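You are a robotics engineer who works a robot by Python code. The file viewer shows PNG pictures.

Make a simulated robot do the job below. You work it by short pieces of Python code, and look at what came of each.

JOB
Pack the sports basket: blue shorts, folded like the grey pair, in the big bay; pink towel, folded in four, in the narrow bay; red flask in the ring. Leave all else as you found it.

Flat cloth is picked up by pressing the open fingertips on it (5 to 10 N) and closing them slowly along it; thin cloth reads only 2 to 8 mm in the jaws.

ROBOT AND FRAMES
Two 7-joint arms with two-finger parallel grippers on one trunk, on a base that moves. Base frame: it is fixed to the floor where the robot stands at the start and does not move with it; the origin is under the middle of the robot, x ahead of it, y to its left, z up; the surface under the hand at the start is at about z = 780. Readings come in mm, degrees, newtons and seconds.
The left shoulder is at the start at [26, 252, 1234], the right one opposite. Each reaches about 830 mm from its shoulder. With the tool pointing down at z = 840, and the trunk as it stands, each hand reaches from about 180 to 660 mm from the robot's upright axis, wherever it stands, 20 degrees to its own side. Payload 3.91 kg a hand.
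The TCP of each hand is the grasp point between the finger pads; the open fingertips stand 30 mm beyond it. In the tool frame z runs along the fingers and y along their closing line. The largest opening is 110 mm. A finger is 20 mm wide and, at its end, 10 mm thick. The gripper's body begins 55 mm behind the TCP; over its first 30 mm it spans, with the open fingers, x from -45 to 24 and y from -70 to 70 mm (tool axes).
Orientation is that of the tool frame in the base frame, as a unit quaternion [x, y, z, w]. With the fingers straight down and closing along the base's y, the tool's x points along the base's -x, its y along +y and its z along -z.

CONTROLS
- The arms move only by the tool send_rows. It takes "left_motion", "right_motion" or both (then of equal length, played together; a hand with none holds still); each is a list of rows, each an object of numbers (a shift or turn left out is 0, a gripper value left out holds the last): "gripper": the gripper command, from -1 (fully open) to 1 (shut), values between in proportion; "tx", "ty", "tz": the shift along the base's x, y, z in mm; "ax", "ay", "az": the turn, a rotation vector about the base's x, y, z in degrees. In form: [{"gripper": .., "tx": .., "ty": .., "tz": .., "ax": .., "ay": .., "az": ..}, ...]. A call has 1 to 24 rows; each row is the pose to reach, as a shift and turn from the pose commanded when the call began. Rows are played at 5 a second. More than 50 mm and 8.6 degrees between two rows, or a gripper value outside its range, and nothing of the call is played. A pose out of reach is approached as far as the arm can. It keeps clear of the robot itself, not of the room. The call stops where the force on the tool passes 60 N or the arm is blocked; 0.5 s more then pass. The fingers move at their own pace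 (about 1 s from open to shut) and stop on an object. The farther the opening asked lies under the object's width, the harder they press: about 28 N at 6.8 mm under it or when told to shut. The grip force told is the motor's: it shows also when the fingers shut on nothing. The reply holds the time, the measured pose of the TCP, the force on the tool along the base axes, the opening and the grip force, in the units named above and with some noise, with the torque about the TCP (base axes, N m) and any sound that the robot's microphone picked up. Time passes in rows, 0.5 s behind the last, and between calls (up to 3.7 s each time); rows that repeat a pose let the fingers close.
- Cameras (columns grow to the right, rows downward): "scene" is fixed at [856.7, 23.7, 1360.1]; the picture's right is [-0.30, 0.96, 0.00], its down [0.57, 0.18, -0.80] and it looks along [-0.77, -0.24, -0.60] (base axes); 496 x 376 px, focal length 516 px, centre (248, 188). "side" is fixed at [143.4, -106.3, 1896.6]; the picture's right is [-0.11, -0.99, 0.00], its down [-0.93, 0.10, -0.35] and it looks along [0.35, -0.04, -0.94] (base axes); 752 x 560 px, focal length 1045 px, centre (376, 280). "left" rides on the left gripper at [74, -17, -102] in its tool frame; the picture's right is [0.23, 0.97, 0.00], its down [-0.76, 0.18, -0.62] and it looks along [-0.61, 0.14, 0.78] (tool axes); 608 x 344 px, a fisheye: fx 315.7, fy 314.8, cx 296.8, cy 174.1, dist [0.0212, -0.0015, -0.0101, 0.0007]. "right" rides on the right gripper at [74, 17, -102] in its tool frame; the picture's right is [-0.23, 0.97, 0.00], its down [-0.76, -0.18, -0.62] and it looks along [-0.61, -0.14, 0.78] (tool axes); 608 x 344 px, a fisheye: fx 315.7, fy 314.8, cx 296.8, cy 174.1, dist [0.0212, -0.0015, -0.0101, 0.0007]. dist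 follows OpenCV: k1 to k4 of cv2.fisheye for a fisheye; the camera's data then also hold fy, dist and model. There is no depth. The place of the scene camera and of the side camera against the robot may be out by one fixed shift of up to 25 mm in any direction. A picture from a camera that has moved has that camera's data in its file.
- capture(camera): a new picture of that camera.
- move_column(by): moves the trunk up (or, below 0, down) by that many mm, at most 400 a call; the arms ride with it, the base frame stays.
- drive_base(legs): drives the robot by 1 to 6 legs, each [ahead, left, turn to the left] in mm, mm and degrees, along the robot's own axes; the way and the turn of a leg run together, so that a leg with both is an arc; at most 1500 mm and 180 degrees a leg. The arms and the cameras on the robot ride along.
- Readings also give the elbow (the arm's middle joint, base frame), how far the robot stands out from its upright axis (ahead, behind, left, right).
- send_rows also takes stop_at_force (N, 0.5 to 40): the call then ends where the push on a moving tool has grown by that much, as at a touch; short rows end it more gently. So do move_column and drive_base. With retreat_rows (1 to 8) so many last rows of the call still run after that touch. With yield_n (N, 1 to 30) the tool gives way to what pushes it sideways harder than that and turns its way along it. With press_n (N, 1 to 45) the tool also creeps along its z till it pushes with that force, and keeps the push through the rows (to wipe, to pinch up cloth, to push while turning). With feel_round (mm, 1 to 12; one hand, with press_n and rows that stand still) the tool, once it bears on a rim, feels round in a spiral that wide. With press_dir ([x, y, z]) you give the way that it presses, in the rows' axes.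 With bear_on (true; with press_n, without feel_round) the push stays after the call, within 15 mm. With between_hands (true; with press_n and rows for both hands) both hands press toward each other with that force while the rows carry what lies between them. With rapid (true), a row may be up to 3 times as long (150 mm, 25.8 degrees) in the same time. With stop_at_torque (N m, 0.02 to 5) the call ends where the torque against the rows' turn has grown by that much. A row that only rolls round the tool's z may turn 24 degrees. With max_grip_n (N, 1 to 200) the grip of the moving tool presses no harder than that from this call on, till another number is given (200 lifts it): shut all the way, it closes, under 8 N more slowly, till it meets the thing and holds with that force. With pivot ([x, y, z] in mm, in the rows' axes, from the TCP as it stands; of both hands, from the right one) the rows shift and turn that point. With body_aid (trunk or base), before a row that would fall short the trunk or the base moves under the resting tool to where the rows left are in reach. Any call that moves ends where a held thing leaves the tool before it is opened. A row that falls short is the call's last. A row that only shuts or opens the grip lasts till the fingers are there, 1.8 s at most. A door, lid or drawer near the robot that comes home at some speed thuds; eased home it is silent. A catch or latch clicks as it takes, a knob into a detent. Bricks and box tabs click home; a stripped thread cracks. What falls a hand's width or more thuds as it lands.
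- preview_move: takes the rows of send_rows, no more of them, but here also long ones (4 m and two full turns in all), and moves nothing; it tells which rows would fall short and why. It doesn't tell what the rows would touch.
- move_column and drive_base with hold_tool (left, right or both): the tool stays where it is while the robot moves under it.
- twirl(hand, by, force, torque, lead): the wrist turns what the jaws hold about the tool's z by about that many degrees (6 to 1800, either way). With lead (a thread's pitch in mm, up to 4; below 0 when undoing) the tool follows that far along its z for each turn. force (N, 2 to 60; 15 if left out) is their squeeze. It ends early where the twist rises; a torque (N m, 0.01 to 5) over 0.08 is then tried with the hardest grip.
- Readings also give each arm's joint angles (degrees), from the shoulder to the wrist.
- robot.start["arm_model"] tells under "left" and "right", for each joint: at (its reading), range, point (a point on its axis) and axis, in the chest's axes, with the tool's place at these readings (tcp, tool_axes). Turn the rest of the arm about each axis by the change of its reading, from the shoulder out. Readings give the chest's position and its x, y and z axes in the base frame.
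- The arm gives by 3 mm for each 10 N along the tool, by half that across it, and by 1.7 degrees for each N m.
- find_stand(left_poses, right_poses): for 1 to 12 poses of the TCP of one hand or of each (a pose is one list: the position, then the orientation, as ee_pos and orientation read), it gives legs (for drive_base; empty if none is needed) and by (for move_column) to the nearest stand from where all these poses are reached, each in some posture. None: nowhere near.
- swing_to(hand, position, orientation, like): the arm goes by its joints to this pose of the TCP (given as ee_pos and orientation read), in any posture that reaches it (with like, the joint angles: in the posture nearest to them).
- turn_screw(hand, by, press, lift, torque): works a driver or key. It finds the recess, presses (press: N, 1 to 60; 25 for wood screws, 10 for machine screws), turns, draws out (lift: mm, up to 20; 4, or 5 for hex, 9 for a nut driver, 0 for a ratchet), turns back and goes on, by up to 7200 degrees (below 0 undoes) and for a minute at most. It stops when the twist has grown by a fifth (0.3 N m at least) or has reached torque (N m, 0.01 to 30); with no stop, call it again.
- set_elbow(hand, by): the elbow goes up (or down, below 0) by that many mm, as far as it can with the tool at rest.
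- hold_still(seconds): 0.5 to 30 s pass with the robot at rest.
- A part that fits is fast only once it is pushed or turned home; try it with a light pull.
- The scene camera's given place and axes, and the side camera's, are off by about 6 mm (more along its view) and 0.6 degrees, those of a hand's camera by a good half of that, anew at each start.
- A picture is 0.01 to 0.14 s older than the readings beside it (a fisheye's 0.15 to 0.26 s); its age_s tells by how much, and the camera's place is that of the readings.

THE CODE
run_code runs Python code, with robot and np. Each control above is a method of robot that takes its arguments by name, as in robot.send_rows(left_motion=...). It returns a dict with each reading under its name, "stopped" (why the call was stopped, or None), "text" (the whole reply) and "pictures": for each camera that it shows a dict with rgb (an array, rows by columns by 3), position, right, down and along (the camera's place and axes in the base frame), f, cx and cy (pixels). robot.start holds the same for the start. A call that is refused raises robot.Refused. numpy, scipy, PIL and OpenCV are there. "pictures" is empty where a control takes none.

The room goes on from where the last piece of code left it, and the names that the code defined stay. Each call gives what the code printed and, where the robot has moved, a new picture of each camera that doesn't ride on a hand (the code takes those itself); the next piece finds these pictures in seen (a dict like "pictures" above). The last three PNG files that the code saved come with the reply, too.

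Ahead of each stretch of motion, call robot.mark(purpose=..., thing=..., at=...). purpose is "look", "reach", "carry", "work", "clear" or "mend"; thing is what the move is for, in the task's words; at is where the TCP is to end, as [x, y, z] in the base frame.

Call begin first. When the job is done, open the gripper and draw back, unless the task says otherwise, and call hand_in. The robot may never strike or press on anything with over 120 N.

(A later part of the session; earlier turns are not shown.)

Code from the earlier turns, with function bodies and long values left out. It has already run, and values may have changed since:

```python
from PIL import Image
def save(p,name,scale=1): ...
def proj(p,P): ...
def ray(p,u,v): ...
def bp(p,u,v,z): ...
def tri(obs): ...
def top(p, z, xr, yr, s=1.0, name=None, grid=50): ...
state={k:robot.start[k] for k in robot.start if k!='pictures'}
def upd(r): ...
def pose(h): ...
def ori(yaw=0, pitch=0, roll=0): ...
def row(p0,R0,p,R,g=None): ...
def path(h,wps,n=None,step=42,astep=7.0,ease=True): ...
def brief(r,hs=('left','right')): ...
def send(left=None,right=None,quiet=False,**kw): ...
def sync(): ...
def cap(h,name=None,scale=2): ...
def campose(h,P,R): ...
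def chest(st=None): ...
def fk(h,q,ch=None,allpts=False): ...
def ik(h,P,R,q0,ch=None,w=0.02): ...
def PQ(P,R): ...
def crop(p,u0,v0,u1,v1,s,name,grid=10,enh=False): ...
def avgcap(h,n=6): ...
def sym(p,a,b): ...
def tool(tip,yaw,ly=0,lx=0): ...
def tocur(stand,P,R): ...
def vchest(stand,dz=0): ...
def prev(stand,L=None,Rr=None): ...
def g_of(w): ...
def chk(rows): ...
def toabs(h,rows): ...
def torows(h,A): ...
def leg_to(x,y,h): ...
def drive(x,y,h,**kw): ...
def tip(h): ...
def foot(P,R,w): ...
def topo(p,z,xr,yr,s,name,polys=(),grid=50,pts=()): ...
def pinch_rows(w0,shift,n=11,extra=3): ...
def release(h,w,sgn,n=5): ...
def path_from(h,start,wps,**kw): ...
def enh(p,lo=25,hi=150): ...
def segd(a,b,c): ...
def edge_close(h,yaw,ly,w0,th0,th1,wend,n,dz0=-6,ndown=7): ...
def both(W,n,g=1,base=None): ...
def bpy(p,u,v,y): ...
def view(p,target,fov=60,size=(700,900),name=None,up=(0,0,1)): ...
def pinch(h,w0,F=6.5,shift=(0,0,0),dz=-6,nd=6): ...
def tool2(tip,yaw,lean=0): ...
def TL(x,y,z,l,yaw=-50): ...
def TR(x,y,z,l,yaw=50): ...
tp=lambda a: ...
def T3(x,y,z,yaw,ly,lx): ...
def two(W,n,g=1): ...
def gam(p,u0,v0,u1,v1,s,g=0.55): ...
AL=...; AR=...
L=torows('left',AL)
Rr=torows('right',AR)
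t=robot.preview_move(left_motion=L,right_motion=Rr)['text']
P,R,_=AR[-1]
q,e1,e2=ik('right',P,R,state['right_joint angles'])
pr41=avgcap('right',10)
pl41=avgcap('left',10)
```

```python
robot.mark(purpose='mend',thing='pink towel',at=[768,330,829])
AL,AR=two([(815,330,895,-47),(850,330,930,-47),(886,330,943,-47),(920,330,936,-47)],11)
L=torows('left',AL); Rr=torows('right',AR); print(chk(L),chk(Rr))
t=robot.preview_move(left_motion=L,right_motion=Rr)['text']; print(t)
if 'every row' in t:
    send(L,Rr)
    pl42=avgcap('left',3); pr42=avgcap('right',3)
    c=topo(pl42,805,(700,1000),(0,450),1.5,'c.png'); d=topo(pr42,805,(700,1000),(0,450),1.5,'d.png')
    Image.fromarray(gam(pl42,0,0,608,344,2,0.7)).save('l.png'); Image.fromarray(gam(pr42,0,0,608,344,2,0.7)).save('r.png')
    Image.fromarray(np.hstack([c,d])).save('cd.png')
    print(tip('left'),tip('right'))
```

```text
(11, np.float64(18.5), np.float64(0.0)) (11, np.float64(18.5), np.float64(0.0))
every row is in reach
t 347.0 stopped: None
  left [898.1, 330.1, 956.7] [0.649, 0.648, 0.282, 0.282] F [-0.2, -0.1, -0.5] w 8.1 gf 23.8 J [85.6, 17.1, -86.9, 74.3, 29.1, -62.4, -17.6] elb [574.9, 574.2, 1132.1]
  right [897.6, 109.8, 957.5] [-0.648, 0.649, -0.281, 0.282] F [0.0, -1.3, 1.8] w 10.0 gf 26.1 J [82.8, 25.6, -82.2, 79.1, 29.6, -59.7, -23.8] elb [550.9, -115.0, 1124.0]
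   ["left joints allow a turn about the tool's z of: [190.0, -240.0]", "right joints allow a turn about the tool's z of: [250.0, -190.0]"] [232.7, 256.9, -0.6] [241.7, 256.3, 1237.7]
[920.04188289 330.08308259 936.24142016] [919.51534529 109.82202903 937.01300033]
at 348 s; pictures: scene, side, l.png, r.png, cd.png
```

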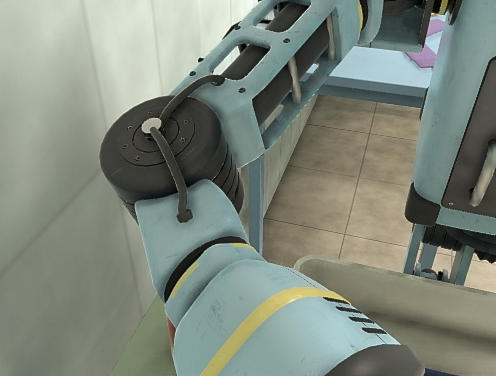

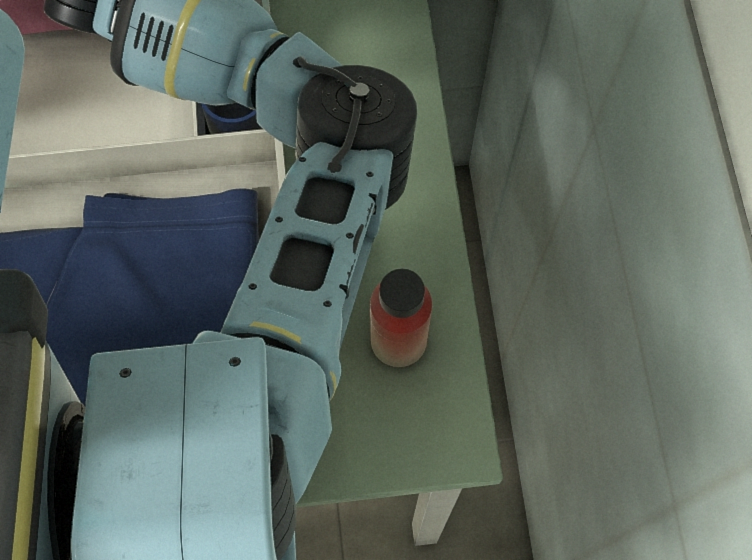

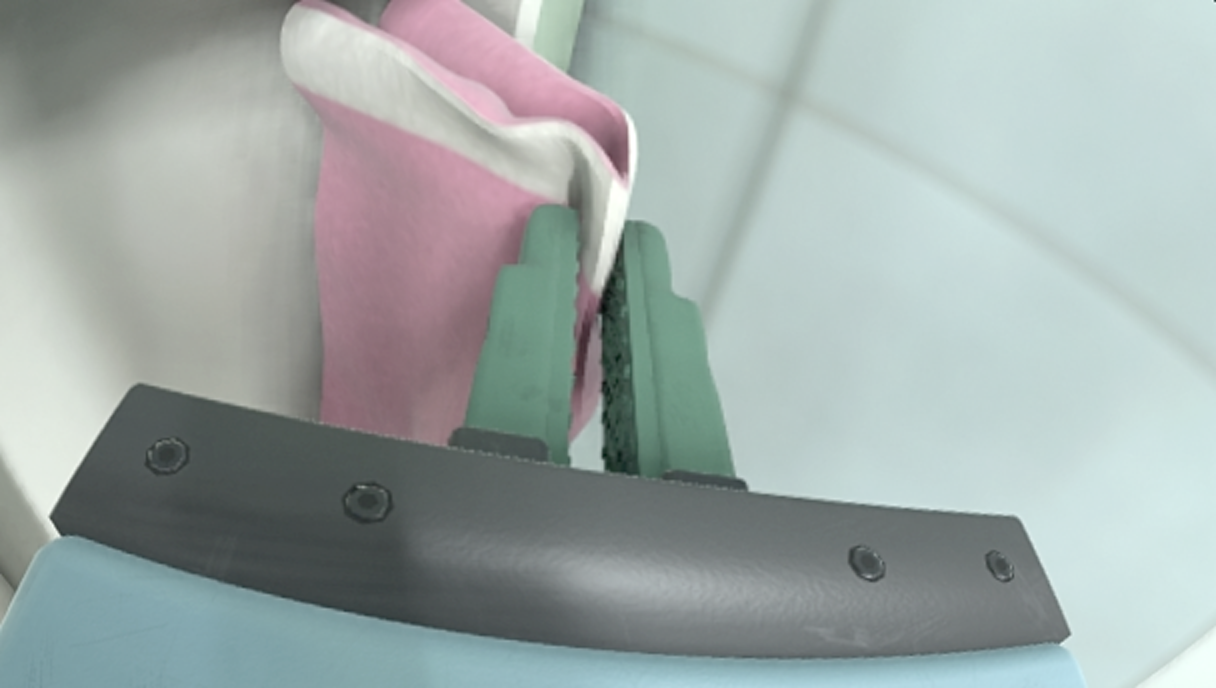

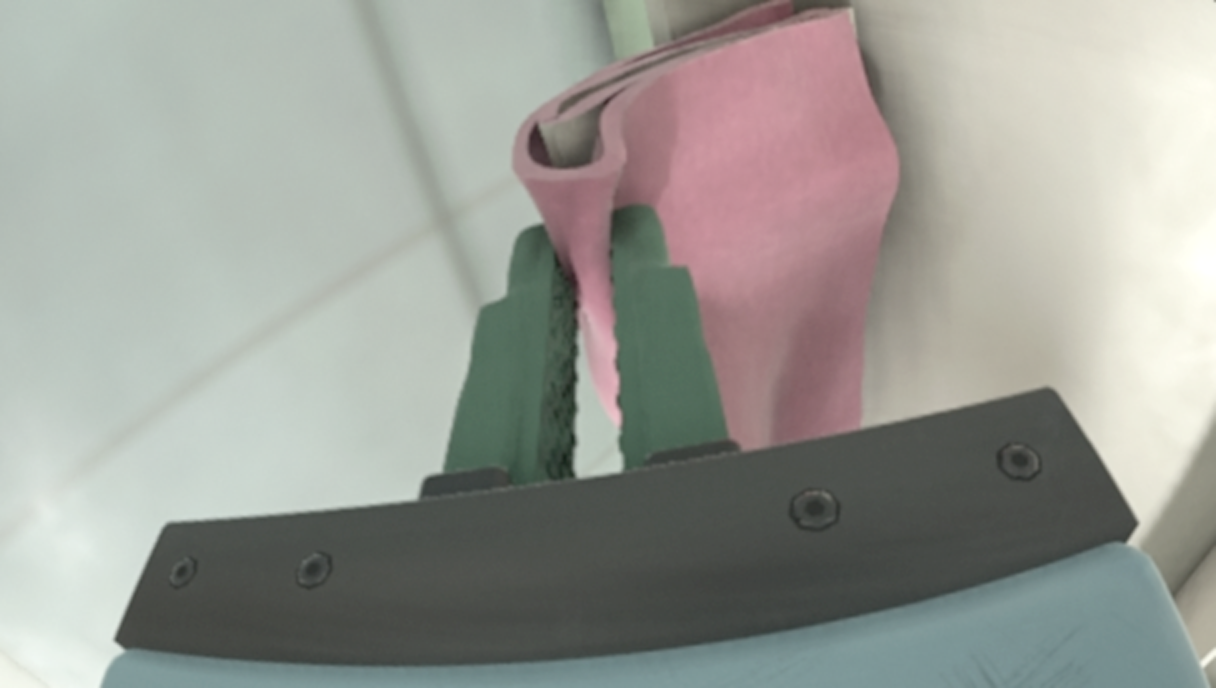

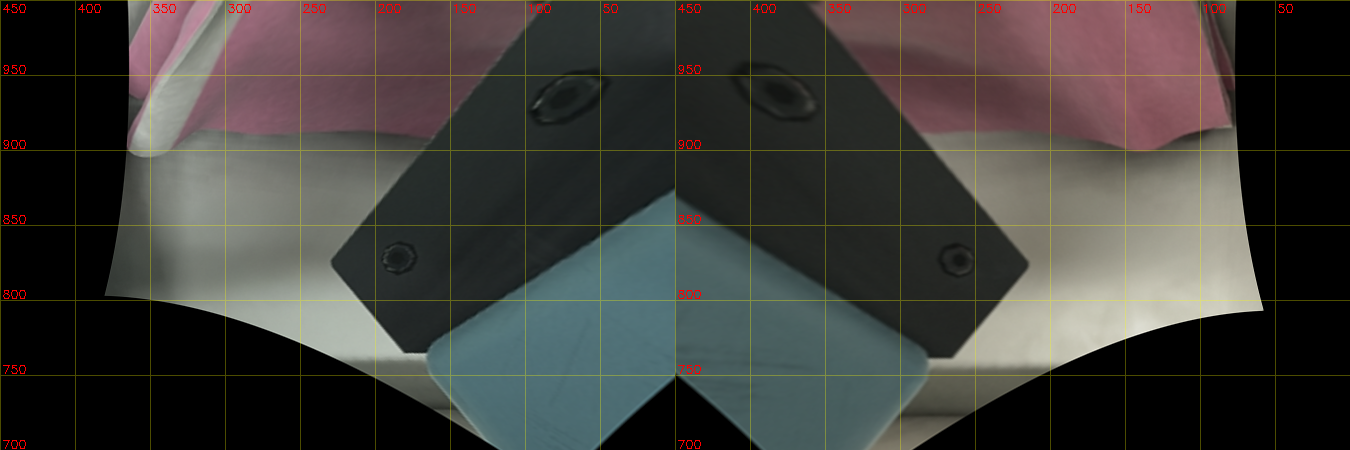

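```python
AL,AR=two([(900,330,917,-47),(872,330,895,-45),(845,330,868,-36),(818,330,838,-25),(796,330,813,-14),(783,330,801,-9),(771,330,799,-8)],13)
L=torows('left',AL); Rr=torows('right',AR); print(chk(L),chk(Rr))
# body clearance over the divider
m=1e9
for P,R,g in AL:
    for yy in np.linspace(-70,70,57):
        c=P+R.apply([0,yy,-55])
        if 712<c[0]<723: m=min(m,c[2]-865)
print('clear',m)
t=robot.preview_move(left_motion=L,right_motion=Rr)['text']; print(t)
if 'every row' in t and m>6:
    send(L,Rr)
    pl43=avgcap('left',6); pr43=avgcap('right',6)
    Image.fromarray(gam(pl43,0,0,608,344,2,0.7)).save('l.png'); Image.fromarray(gam(pr43,0,0,608,344,2,0.7)).save('r.png')
    print(tip('left'),tip('right'))
```

```text
(13, np.float64(26.1), np.float64(4.2)) (13, np.float64(26.1), np.float64(4.2))
clear 10.913119837697309
every row is in reach
t 351.5 stopped: None
  left [767.7, 329.7, 833.0] [0.707, 0.703, 0.05, 0.052] F [1.9, -0.2, 7.8] w 8.1 gf 24.2 J [77.9, 16.3, -86.5, 72.4, 60.0, -74.6, -30.5] elb [560.0, 569.9, 1090.9]
  right [766.7, 110.2, 831.5] [0.706, -0.705, 0.05, -0.05] F [1.3, 0.4, 4.3] w 10.7 gf 27.9 J [76.7, 24.9, -84.8, 77.2, 60.5, -73.7, -35.5] elb [538.1, -112.1, 1092.0]
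   ["left joints allow a turn about the tool's z of: [140.0, -240.0]", "right joints allow a turn about the tool's z of: [250.0, -140.0]"] [232.7, 256.8, -0.6] [241.1, 256.2, 1237.7]
[772.01754635 329.60308848 803.3124706 ] [770.93104949 110.20299862 801.79986176]
at 351 s; pictures: scene, side, l.png, r.png
```

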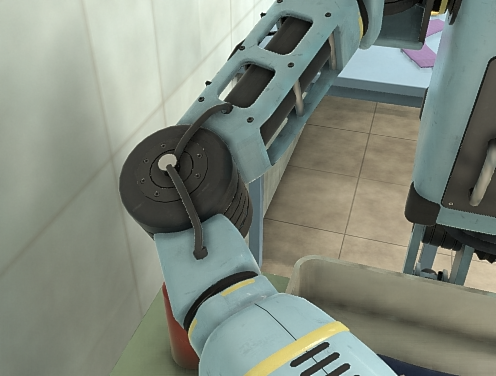

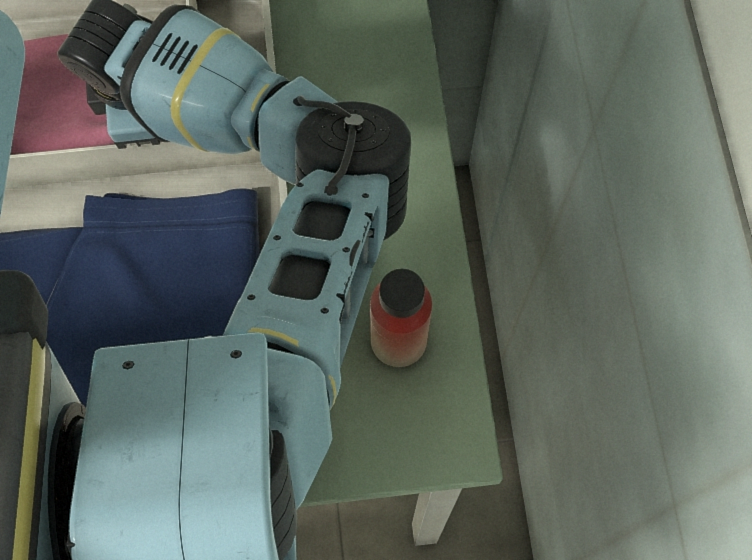

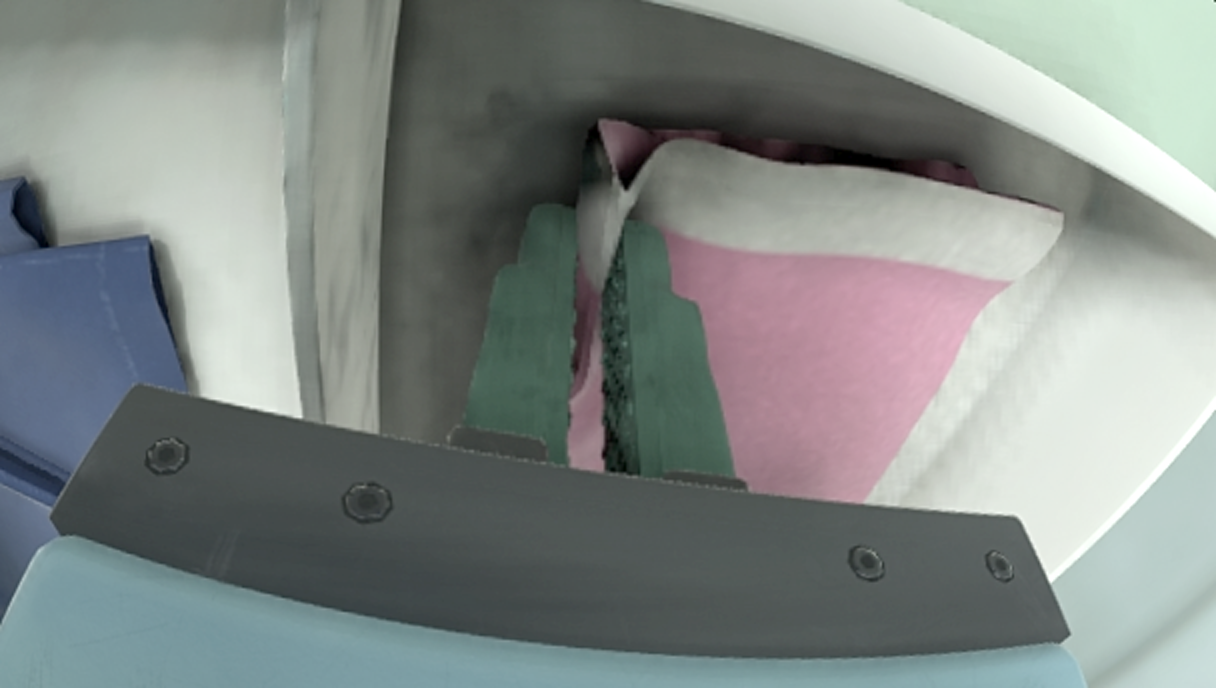

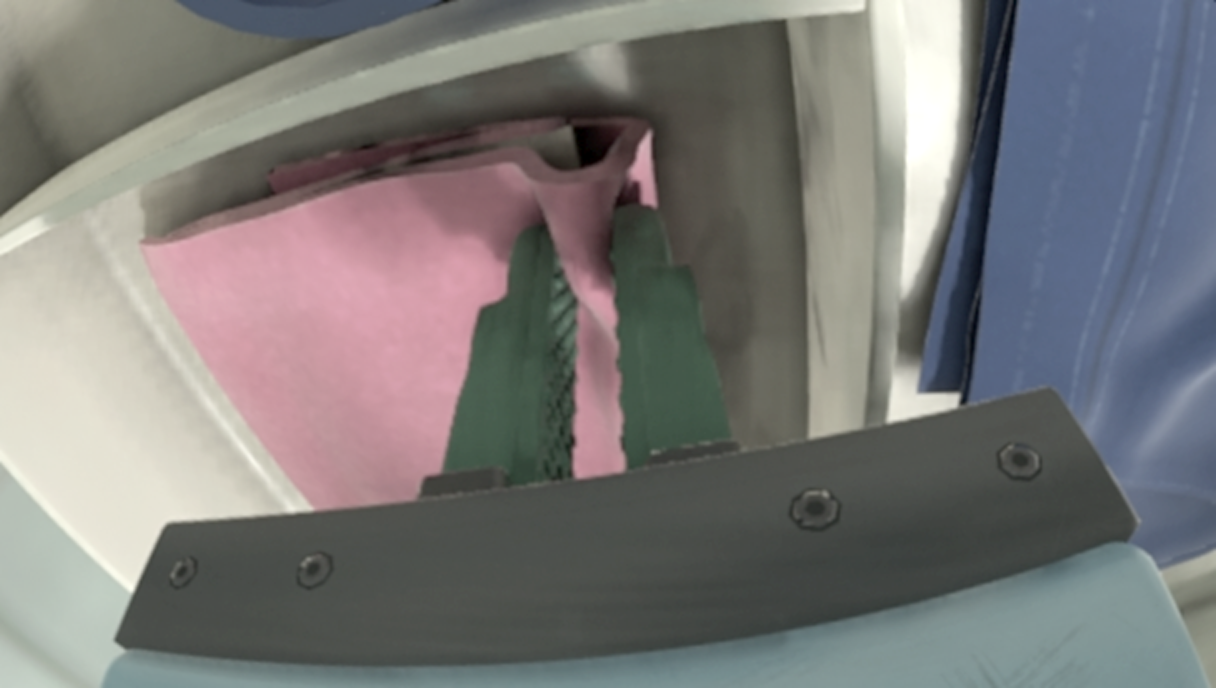

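```python
for nm,p,pts in(('L',pl43,[(1062,212),(1012,282),(865,498),(972,172),(600,120)]),('R',pr43,[(141,240),(313,505),(270,175),(652,125),(572,130)])):
    for u,v in pts:
        print(nm,(u,v),[np.round(bp(p,u/2,v/2,z)) for z in(810,803,795,790)])
pr43=avgcap('right',12); pl43=avgcap('left',12)
Image.fromarray(gam(pr43,60,30,350,140,4,0.6)).save('r.png'); Image.fromarray(gam(pl43,270,40,560,150,4,0.6)).save('l.png')
```

```text
L (1062, 212) [array([905., 375., 810.]), array([915., 373., 803.]), array([926., 371., 795.]), array([933., 370., 790.])]
L (1012, 282) [array([901., 348., 810.]), array([910., 345., 803.]), array([921., 341., 795.]), array([928., 339., 790.])]
L (865, 498) [array([903., 244., 810.]), array([912., 234., 803.]), array([923., 224., 795.]), array([930., 217., 790.])]
L (972, 172) [array([861., 376., 810.]), array([869., 375., 803.]), array([877., 373., 795.]), array([882., 372., 790.])]
L (600, 120) [array([765., 366., 810.]), array([766., 364., 803.]), array([768., 361., 795.]), array([769., 360., 790.])]
R (141, 240) [array([902.,  76., 810.]), array([912.,  78., 803.]), array([923.,  80., 795.]), array([930.,  82., 790.])]
R (313, 505) [array([907., 200., 810.]), array([918., 210., 803.]), array([929., 221., 795.]), array([936., 228., 790.])]
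R (270, 175) [array([842.,  70., 810.]), array([848.,  72., 803.]), array([855.,  74., 795.]), array([859.,  75., 790.])]
R (652, 125) [array([750.,  78., 810.]), array([751.,  80., 803.]), array([752.,  83., 795.]), array([752.,  85., 790.])]
R (572, 130) [array([766.,  76., 810.]), array([768.,  78., 803.]), array([770.,  81., 795.]), array([771.,  83., 790.])]
at 351 s; pictures: r.png, l.png
```

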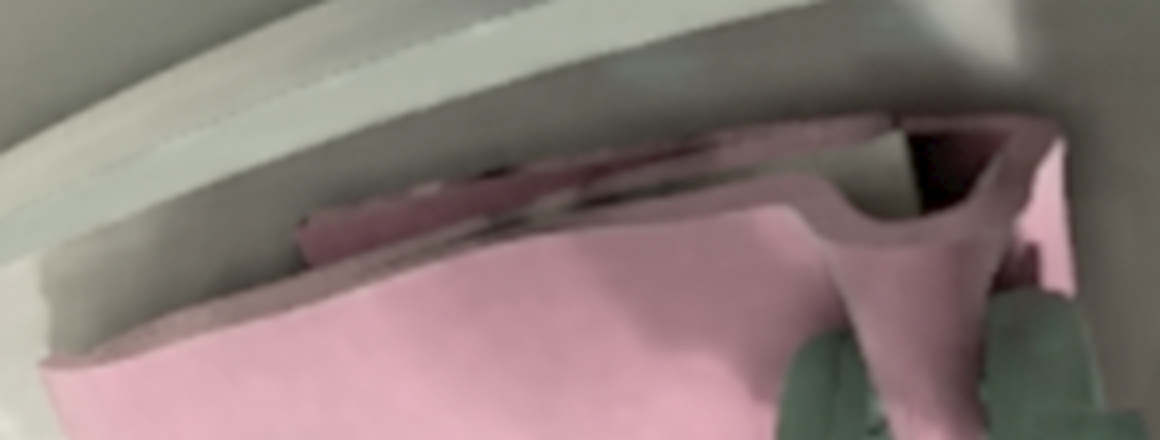

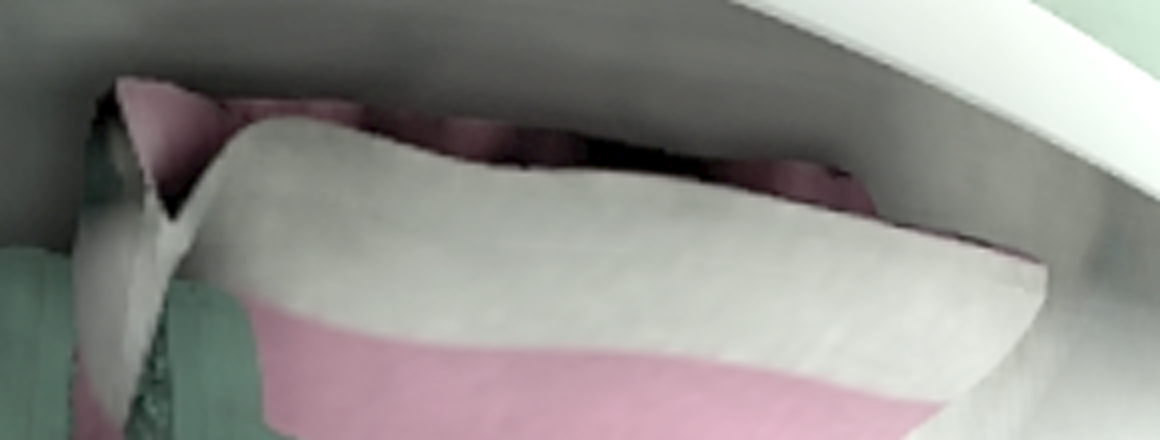

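```python
robot.mark(purpose='work',thing='pink towel',at=[826,330,833])
sync()
rows=[dict(tx=x,gripper=1) for x in (4,12,21,30,39,47,53,56)]
print(robot.preview_move(left_motion=[dict(tx=80)],right_motion=[dict(tx=80)])['text'])
send(rows,rows,press_n=3.5,press_dir=[0,0,-1])
pl44=avgcap('left',8); pr44=avgcap('right',8)
Image.fromarray(gam(pl44,0,0,608,344,2,0.65)).save('l.png'); Image.fromarray(gam(pr44,0,0,608,344,2,0.65)).save('r.png')
print(tip('left'),tip('right'))
```

```text
every row is in reach
t 353.4 stopped: None
  left [821.6, 330.3, 834.2] [0.708, 0.704, 0.046, 0.046] F [-1.5, 0.0, 2.8] w 7.8 gf 23.3 J [79.8, 8.3, -83.9, 52.4, 63.7, -72.3, -43.1] elb [569.1, 523.9, 1099.0]
  right [821.2, 110.1, 832.9] [0.706, -0.705, 0.048, -0.049] F [-1.2, 1.0, 3.2] w 10.4 gf 26.6 J [78.8, 17.1, -82.6, 58.8, 64.0, -71.7, -46.9] elb [555.1, -68.1, 1098.0]
   ["left joints allow a turn about the tool's z of: [130.0, -240.0]", "right joints allow a turn about the tool's z of: [260.0, -130.0]"] [232.7, 256.9, -0.6] [241.1, 256.4, 1237.6]
[825.49279122 330.28897226 804.45363795] [825.30529852 110.14523249 803.18225315]
at 354 s; pictures: scene, side, l.png, r.png
```

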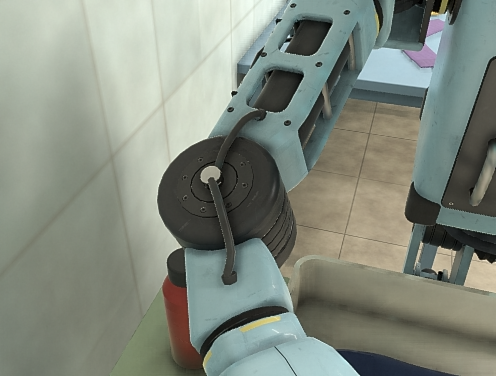

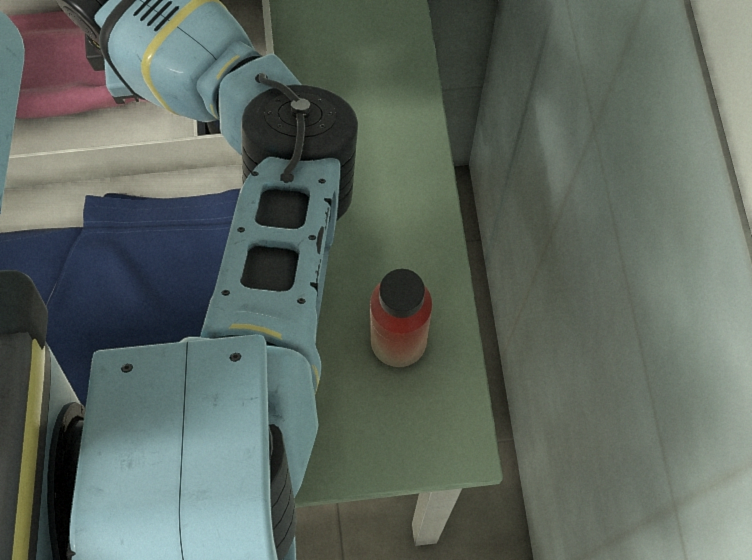

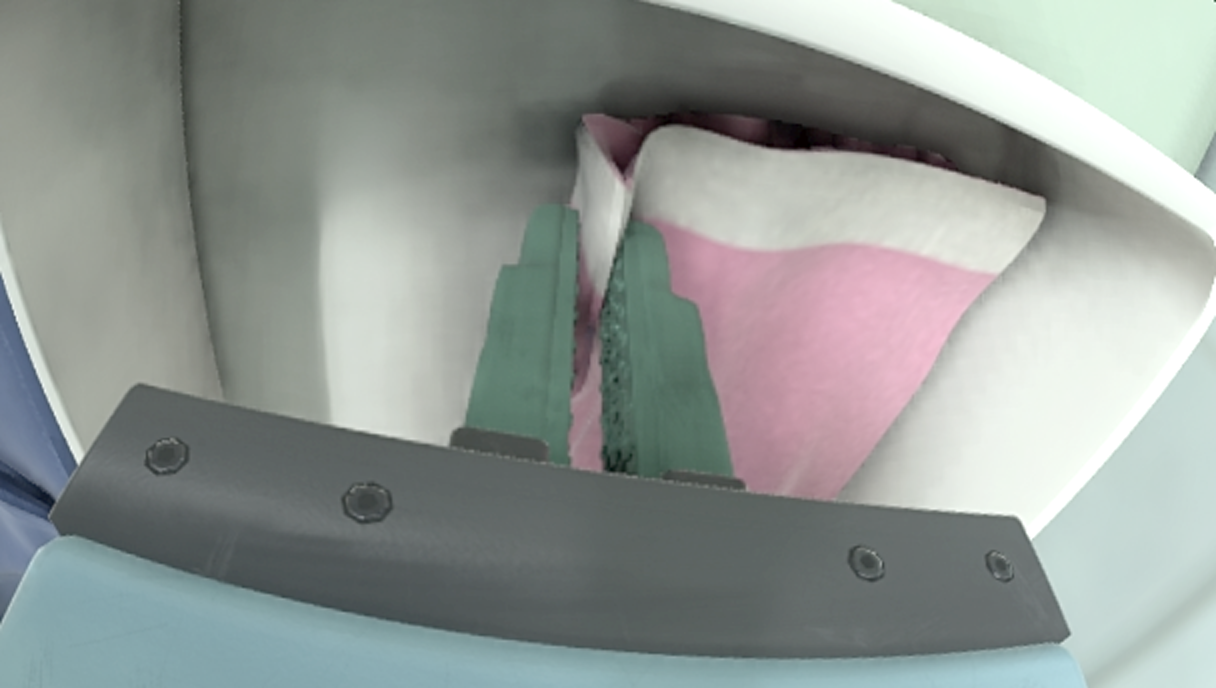

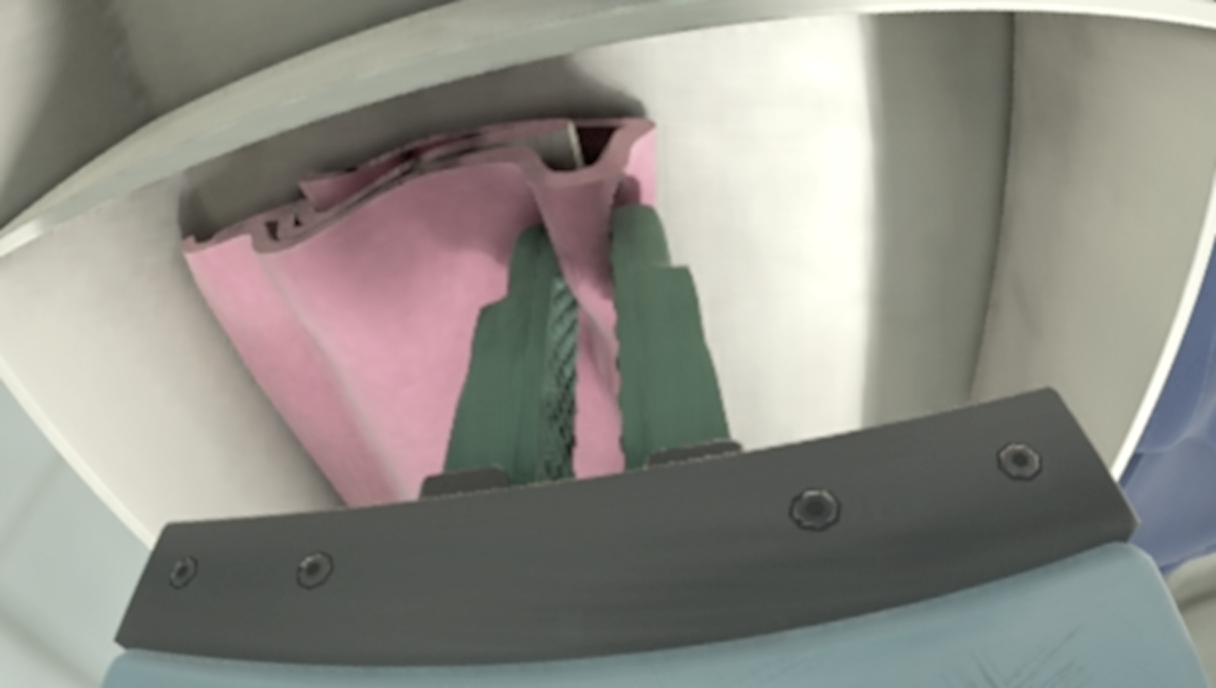

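```python
for nm,p,pts in(('L',pl44,[(1045,200),(997,273),(835,498),(945,160),(583,116)]),('R',pr44,[(186,252),(345,505),(301,183),(655,122),(572,125),(265,250)])):
    for u,v in pts:
        print(nm,(u,v),[np.round(bp(p,u/2,v/2,z)) for z in(820,810,803,795)])
pr44=avgcap('right',16); pl44=avgcap('left',12)
Image.fromarray(gam(pr44,80,40,340,150,4.5,0.6)).save('r.png'); Image.fromarray(gam(pl44,270,40,560,150,4,0.6)).save('l.png')
```

```text
L (1045, 200) [array([935., 379., 820.]), array([948., 377., 810.]), array([957., 375., 803.]), array([967., 373., 795.])]
L (997, 273) [array([933., 355., 820.]), array([945., 350., 810.]), array([954., 347., 803.]), array([964., 343., 795.])]
L (835, 498) [array([928., 258., 820.]), array([941., 245., 810.]), array([949., 236., 803.]), array([959., 225., 795.])]
L (945, 160) [array([895., 379., 820.]), array([905., 377., 810.]), array([911., 376., 803.]), array([919., 374., 795.])]
L (583, 116) [array([813., 369., 820.]), array([815., 366., 810.]), array([816., 364., 803.]), array([818., 361., 795.])]
R (186, 252) [array([928.,  80., 820.]), array([941.,  84., 810.]), array([949.,  87., 803.]), array([959.,  90., 795.])]
R (345, 505) [array([933., 187., 820.]), array([946., 201., 810.]), array([955., 211., 803.]), array([965., 221., 795.])]
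R (301, 183) [array([881.,  71., 820.]), array([889.,  74., 810.]), array([895.,  76., 803.]), array([901.,  79., 795.])]
R (655, 122) [array([803.,  74., 820.]), array([804.,  78., 810.]), array([805.,  80., 803.]), array([805.,  83., 795.])]
R (572, 125) [array([818.,  72., 820.]), array([820.,  75., 810.]), array([822.,  78., 803.]), array([824.,  80., 795.])]
R (265, 250) [array([901.,  85., 820.]), array([911.,  90., 810.]), array([918.,  93., 803.]), array([925.,  96., 795.])]
at 354 s; pictures: r.png, l.png
```

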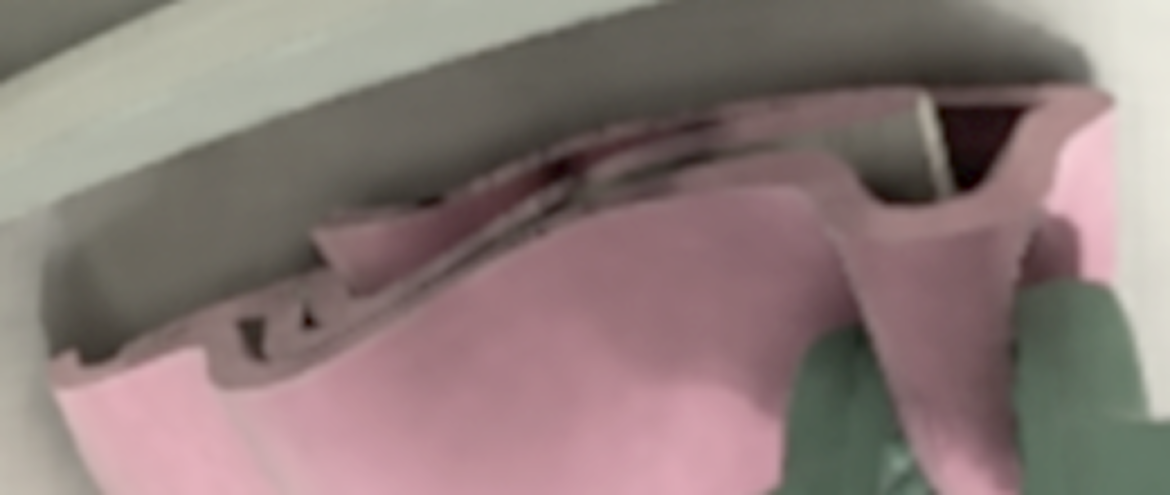

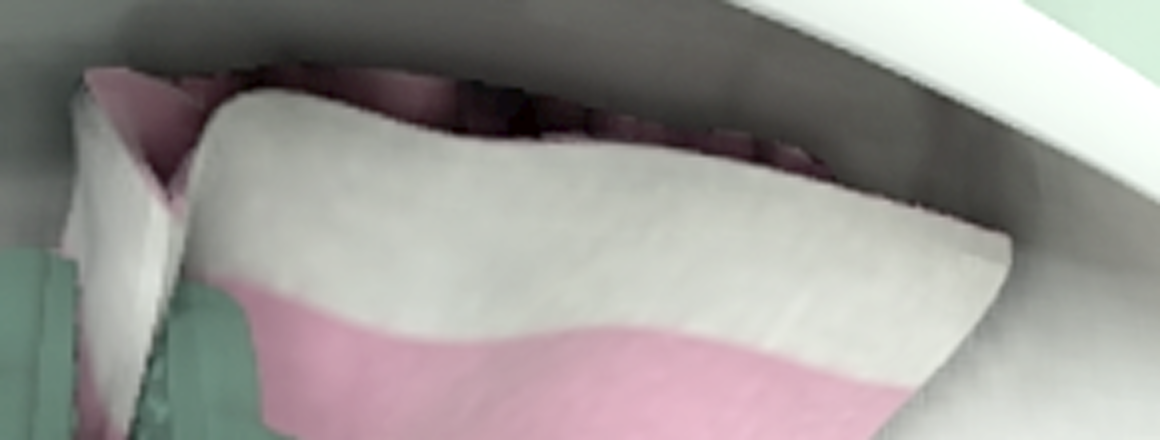

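```python
sync()
rl=[dict(tx=x,gripper=1) for x in (3,8,13,16,17)]; rr=[dict(tx=x,gripper=1) for x in (5,13,21,26,28)]
print(robot.preview_move(left_motion=rl,right_motion=rr)['text'])
send(rl,rr,press_n=3.5,press_dir=[0,0,-1])
pl45=avgcap('left',10); pr45=avgcap('right',12)
Image.fromarray(gam(pl45,0,0,608,344,2,0.65)).save('l.png'); Image.fromarray(gam(pr45,0,0,608,344,2,0.65)).save('r.png')
Image.fromarray(gam(pr45,100,40,340,160,4.5,0.6)).save('r2.png')
print(tip('left'),tip('right'))
```

```text
every row is in reach
t 354.9 stopped: None
  left [838.7, 329.5, 834.1] [0.707, 0.704, 0.047, 0.047] F [-1.4, -0.3, 2.9] w 7.8 gf 23.1 J [80.4, 4.6, -82.9, 44.0, 64.6, -71.0, -47.9] elb [571.0, 501.9, 1103.0]
  right [849.5, 110.0, 833.3] [0.706, -0.705, 0.048, -0.049] F [-1.2, 0.9, 2.7] w 10.4 gf 26.7 J [80.0, 11.3, -81.1, 45.7, 65.6, -70.0, -54.4] elb [564.0, -35.2, 1102.1]
   ["left joints allow a turn about the tool's z of: [120.0, -230.0]", "right joints allow a turn about the tool's z of: [240.0, -120.0]"] [232.7, 256.9, -0.6] [240.9, 256.4, 1237.6]
[842.6794856  329.49153901 804.36511102] [853.60529852 110.04523249 803.58225315]
at 355 s; pictures: scene, side, l.png, r.png, r2.png
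```

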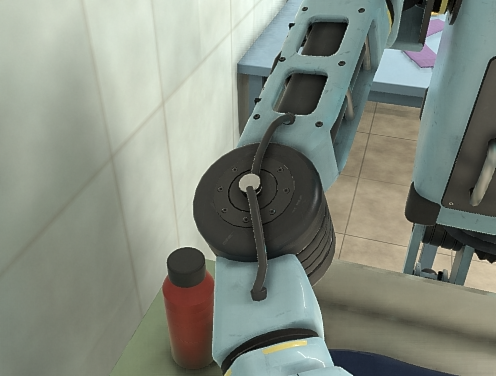

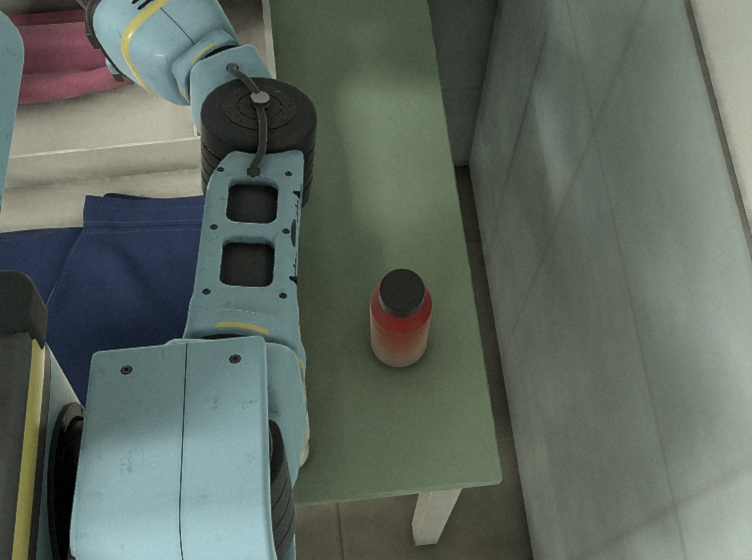

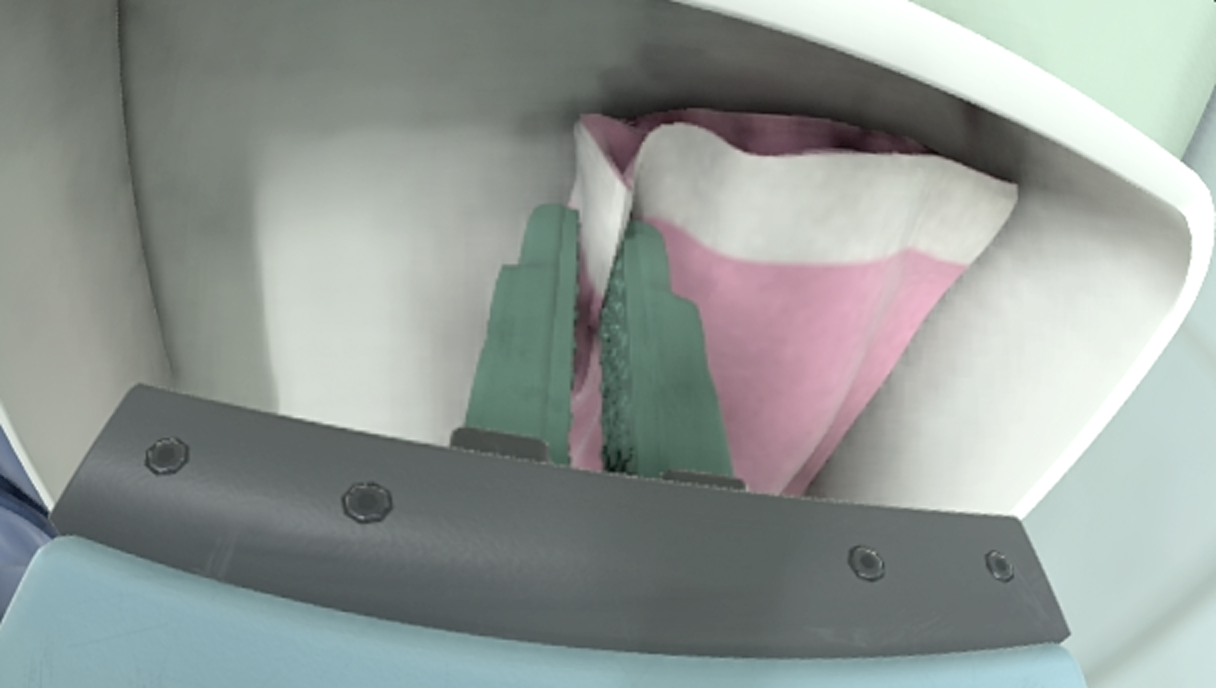

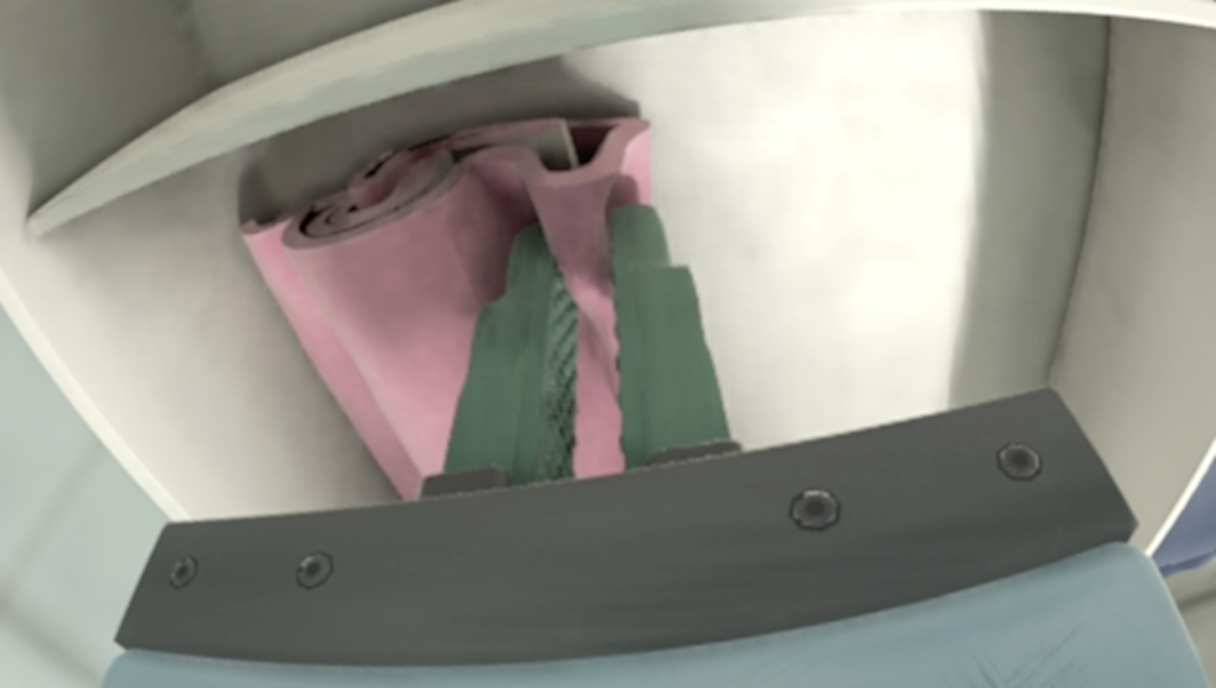

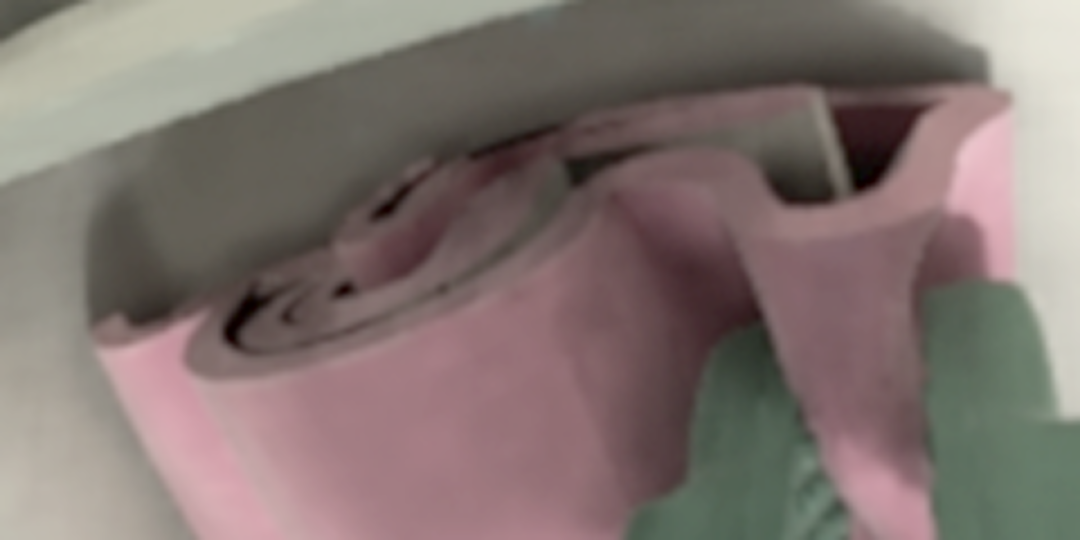

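```python
sync()
AL=toabs('left',path('left',[(*tool([836,330,815],-90,0,-10),1),(*tool([820,330,820],-90,0,-14),1),(*tool([806,330,818],-90,0,-18),1)],n=8))
AR=toabs('right',path('right',[(*tool([843,109.5,817],90,0,-10),1),(*tool([823,109.5,822],90,0,-14),1),(*tool([806,109.5,819],90,0,-18),1)],n=8))
L=torows('left',AL); Rr=torows('right',AR); print(chk(L),chk(Rr))
t=robot.preview_move(left_motion=L,right_motion=Rr)['text']; print(t)
if 'every row' in t:
    send(L,Rr)
    pl46=avgcap('left',10); pr46=avgcap('right',14)
    Image.fromarray(gam(pl46,0,0,608,344,2,0.65)).save('l.png'); Image.fromarray(gam(pr46,0,0,608,344,2,0.65)).save('r.png')
    Image.fromarray(gam(pr46,100,30,340,150,4.5,0.6)).save('r2.png')
    print(tip('left'),tip('right'))
```

```text
(8, np.float64(8.2), np.float64(1.6)) (8, np.float64(9.9), np.float64(1.7))
every row is in reach
t 356.8 stopped: None
  left [797.4, 330.9, 845.7] [0.697, 0.699, 0.113, 0.113] F [0.0, 0.0, 0.0] w 7.8 gf 23.0 J [78.3, 17.0, -86.6, 74.3, 50.7, -70.6, -26.4] elb [560.0, 574.1, 1093.0]
  right [797.9, 108.9, 846.2] [0.699, -0.698, 0.112, -0.108] F [0.1, 0.2, 0.8] w 10.4 gf 26.2 J [77.0, 25.4, -84.1, 78.5, 51.8, -69.6, -32.7] elb [538.1, -114.1, 1093.9]
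   ["left joints allow a turn about the tool's z of: [160.0, -240.0]", "right joints allow a turn about the tool's z of: [250.0, -150.0]"] [232.7, 256.9, -0.6] [241.7, 256.6, 1237.7]
[806.8653722  330.91356071 817.23235968] [807.12020014 108.73896209 817.65246112]
at 357 s; pictures: scene, side, l.png, r.png, r2.png
```

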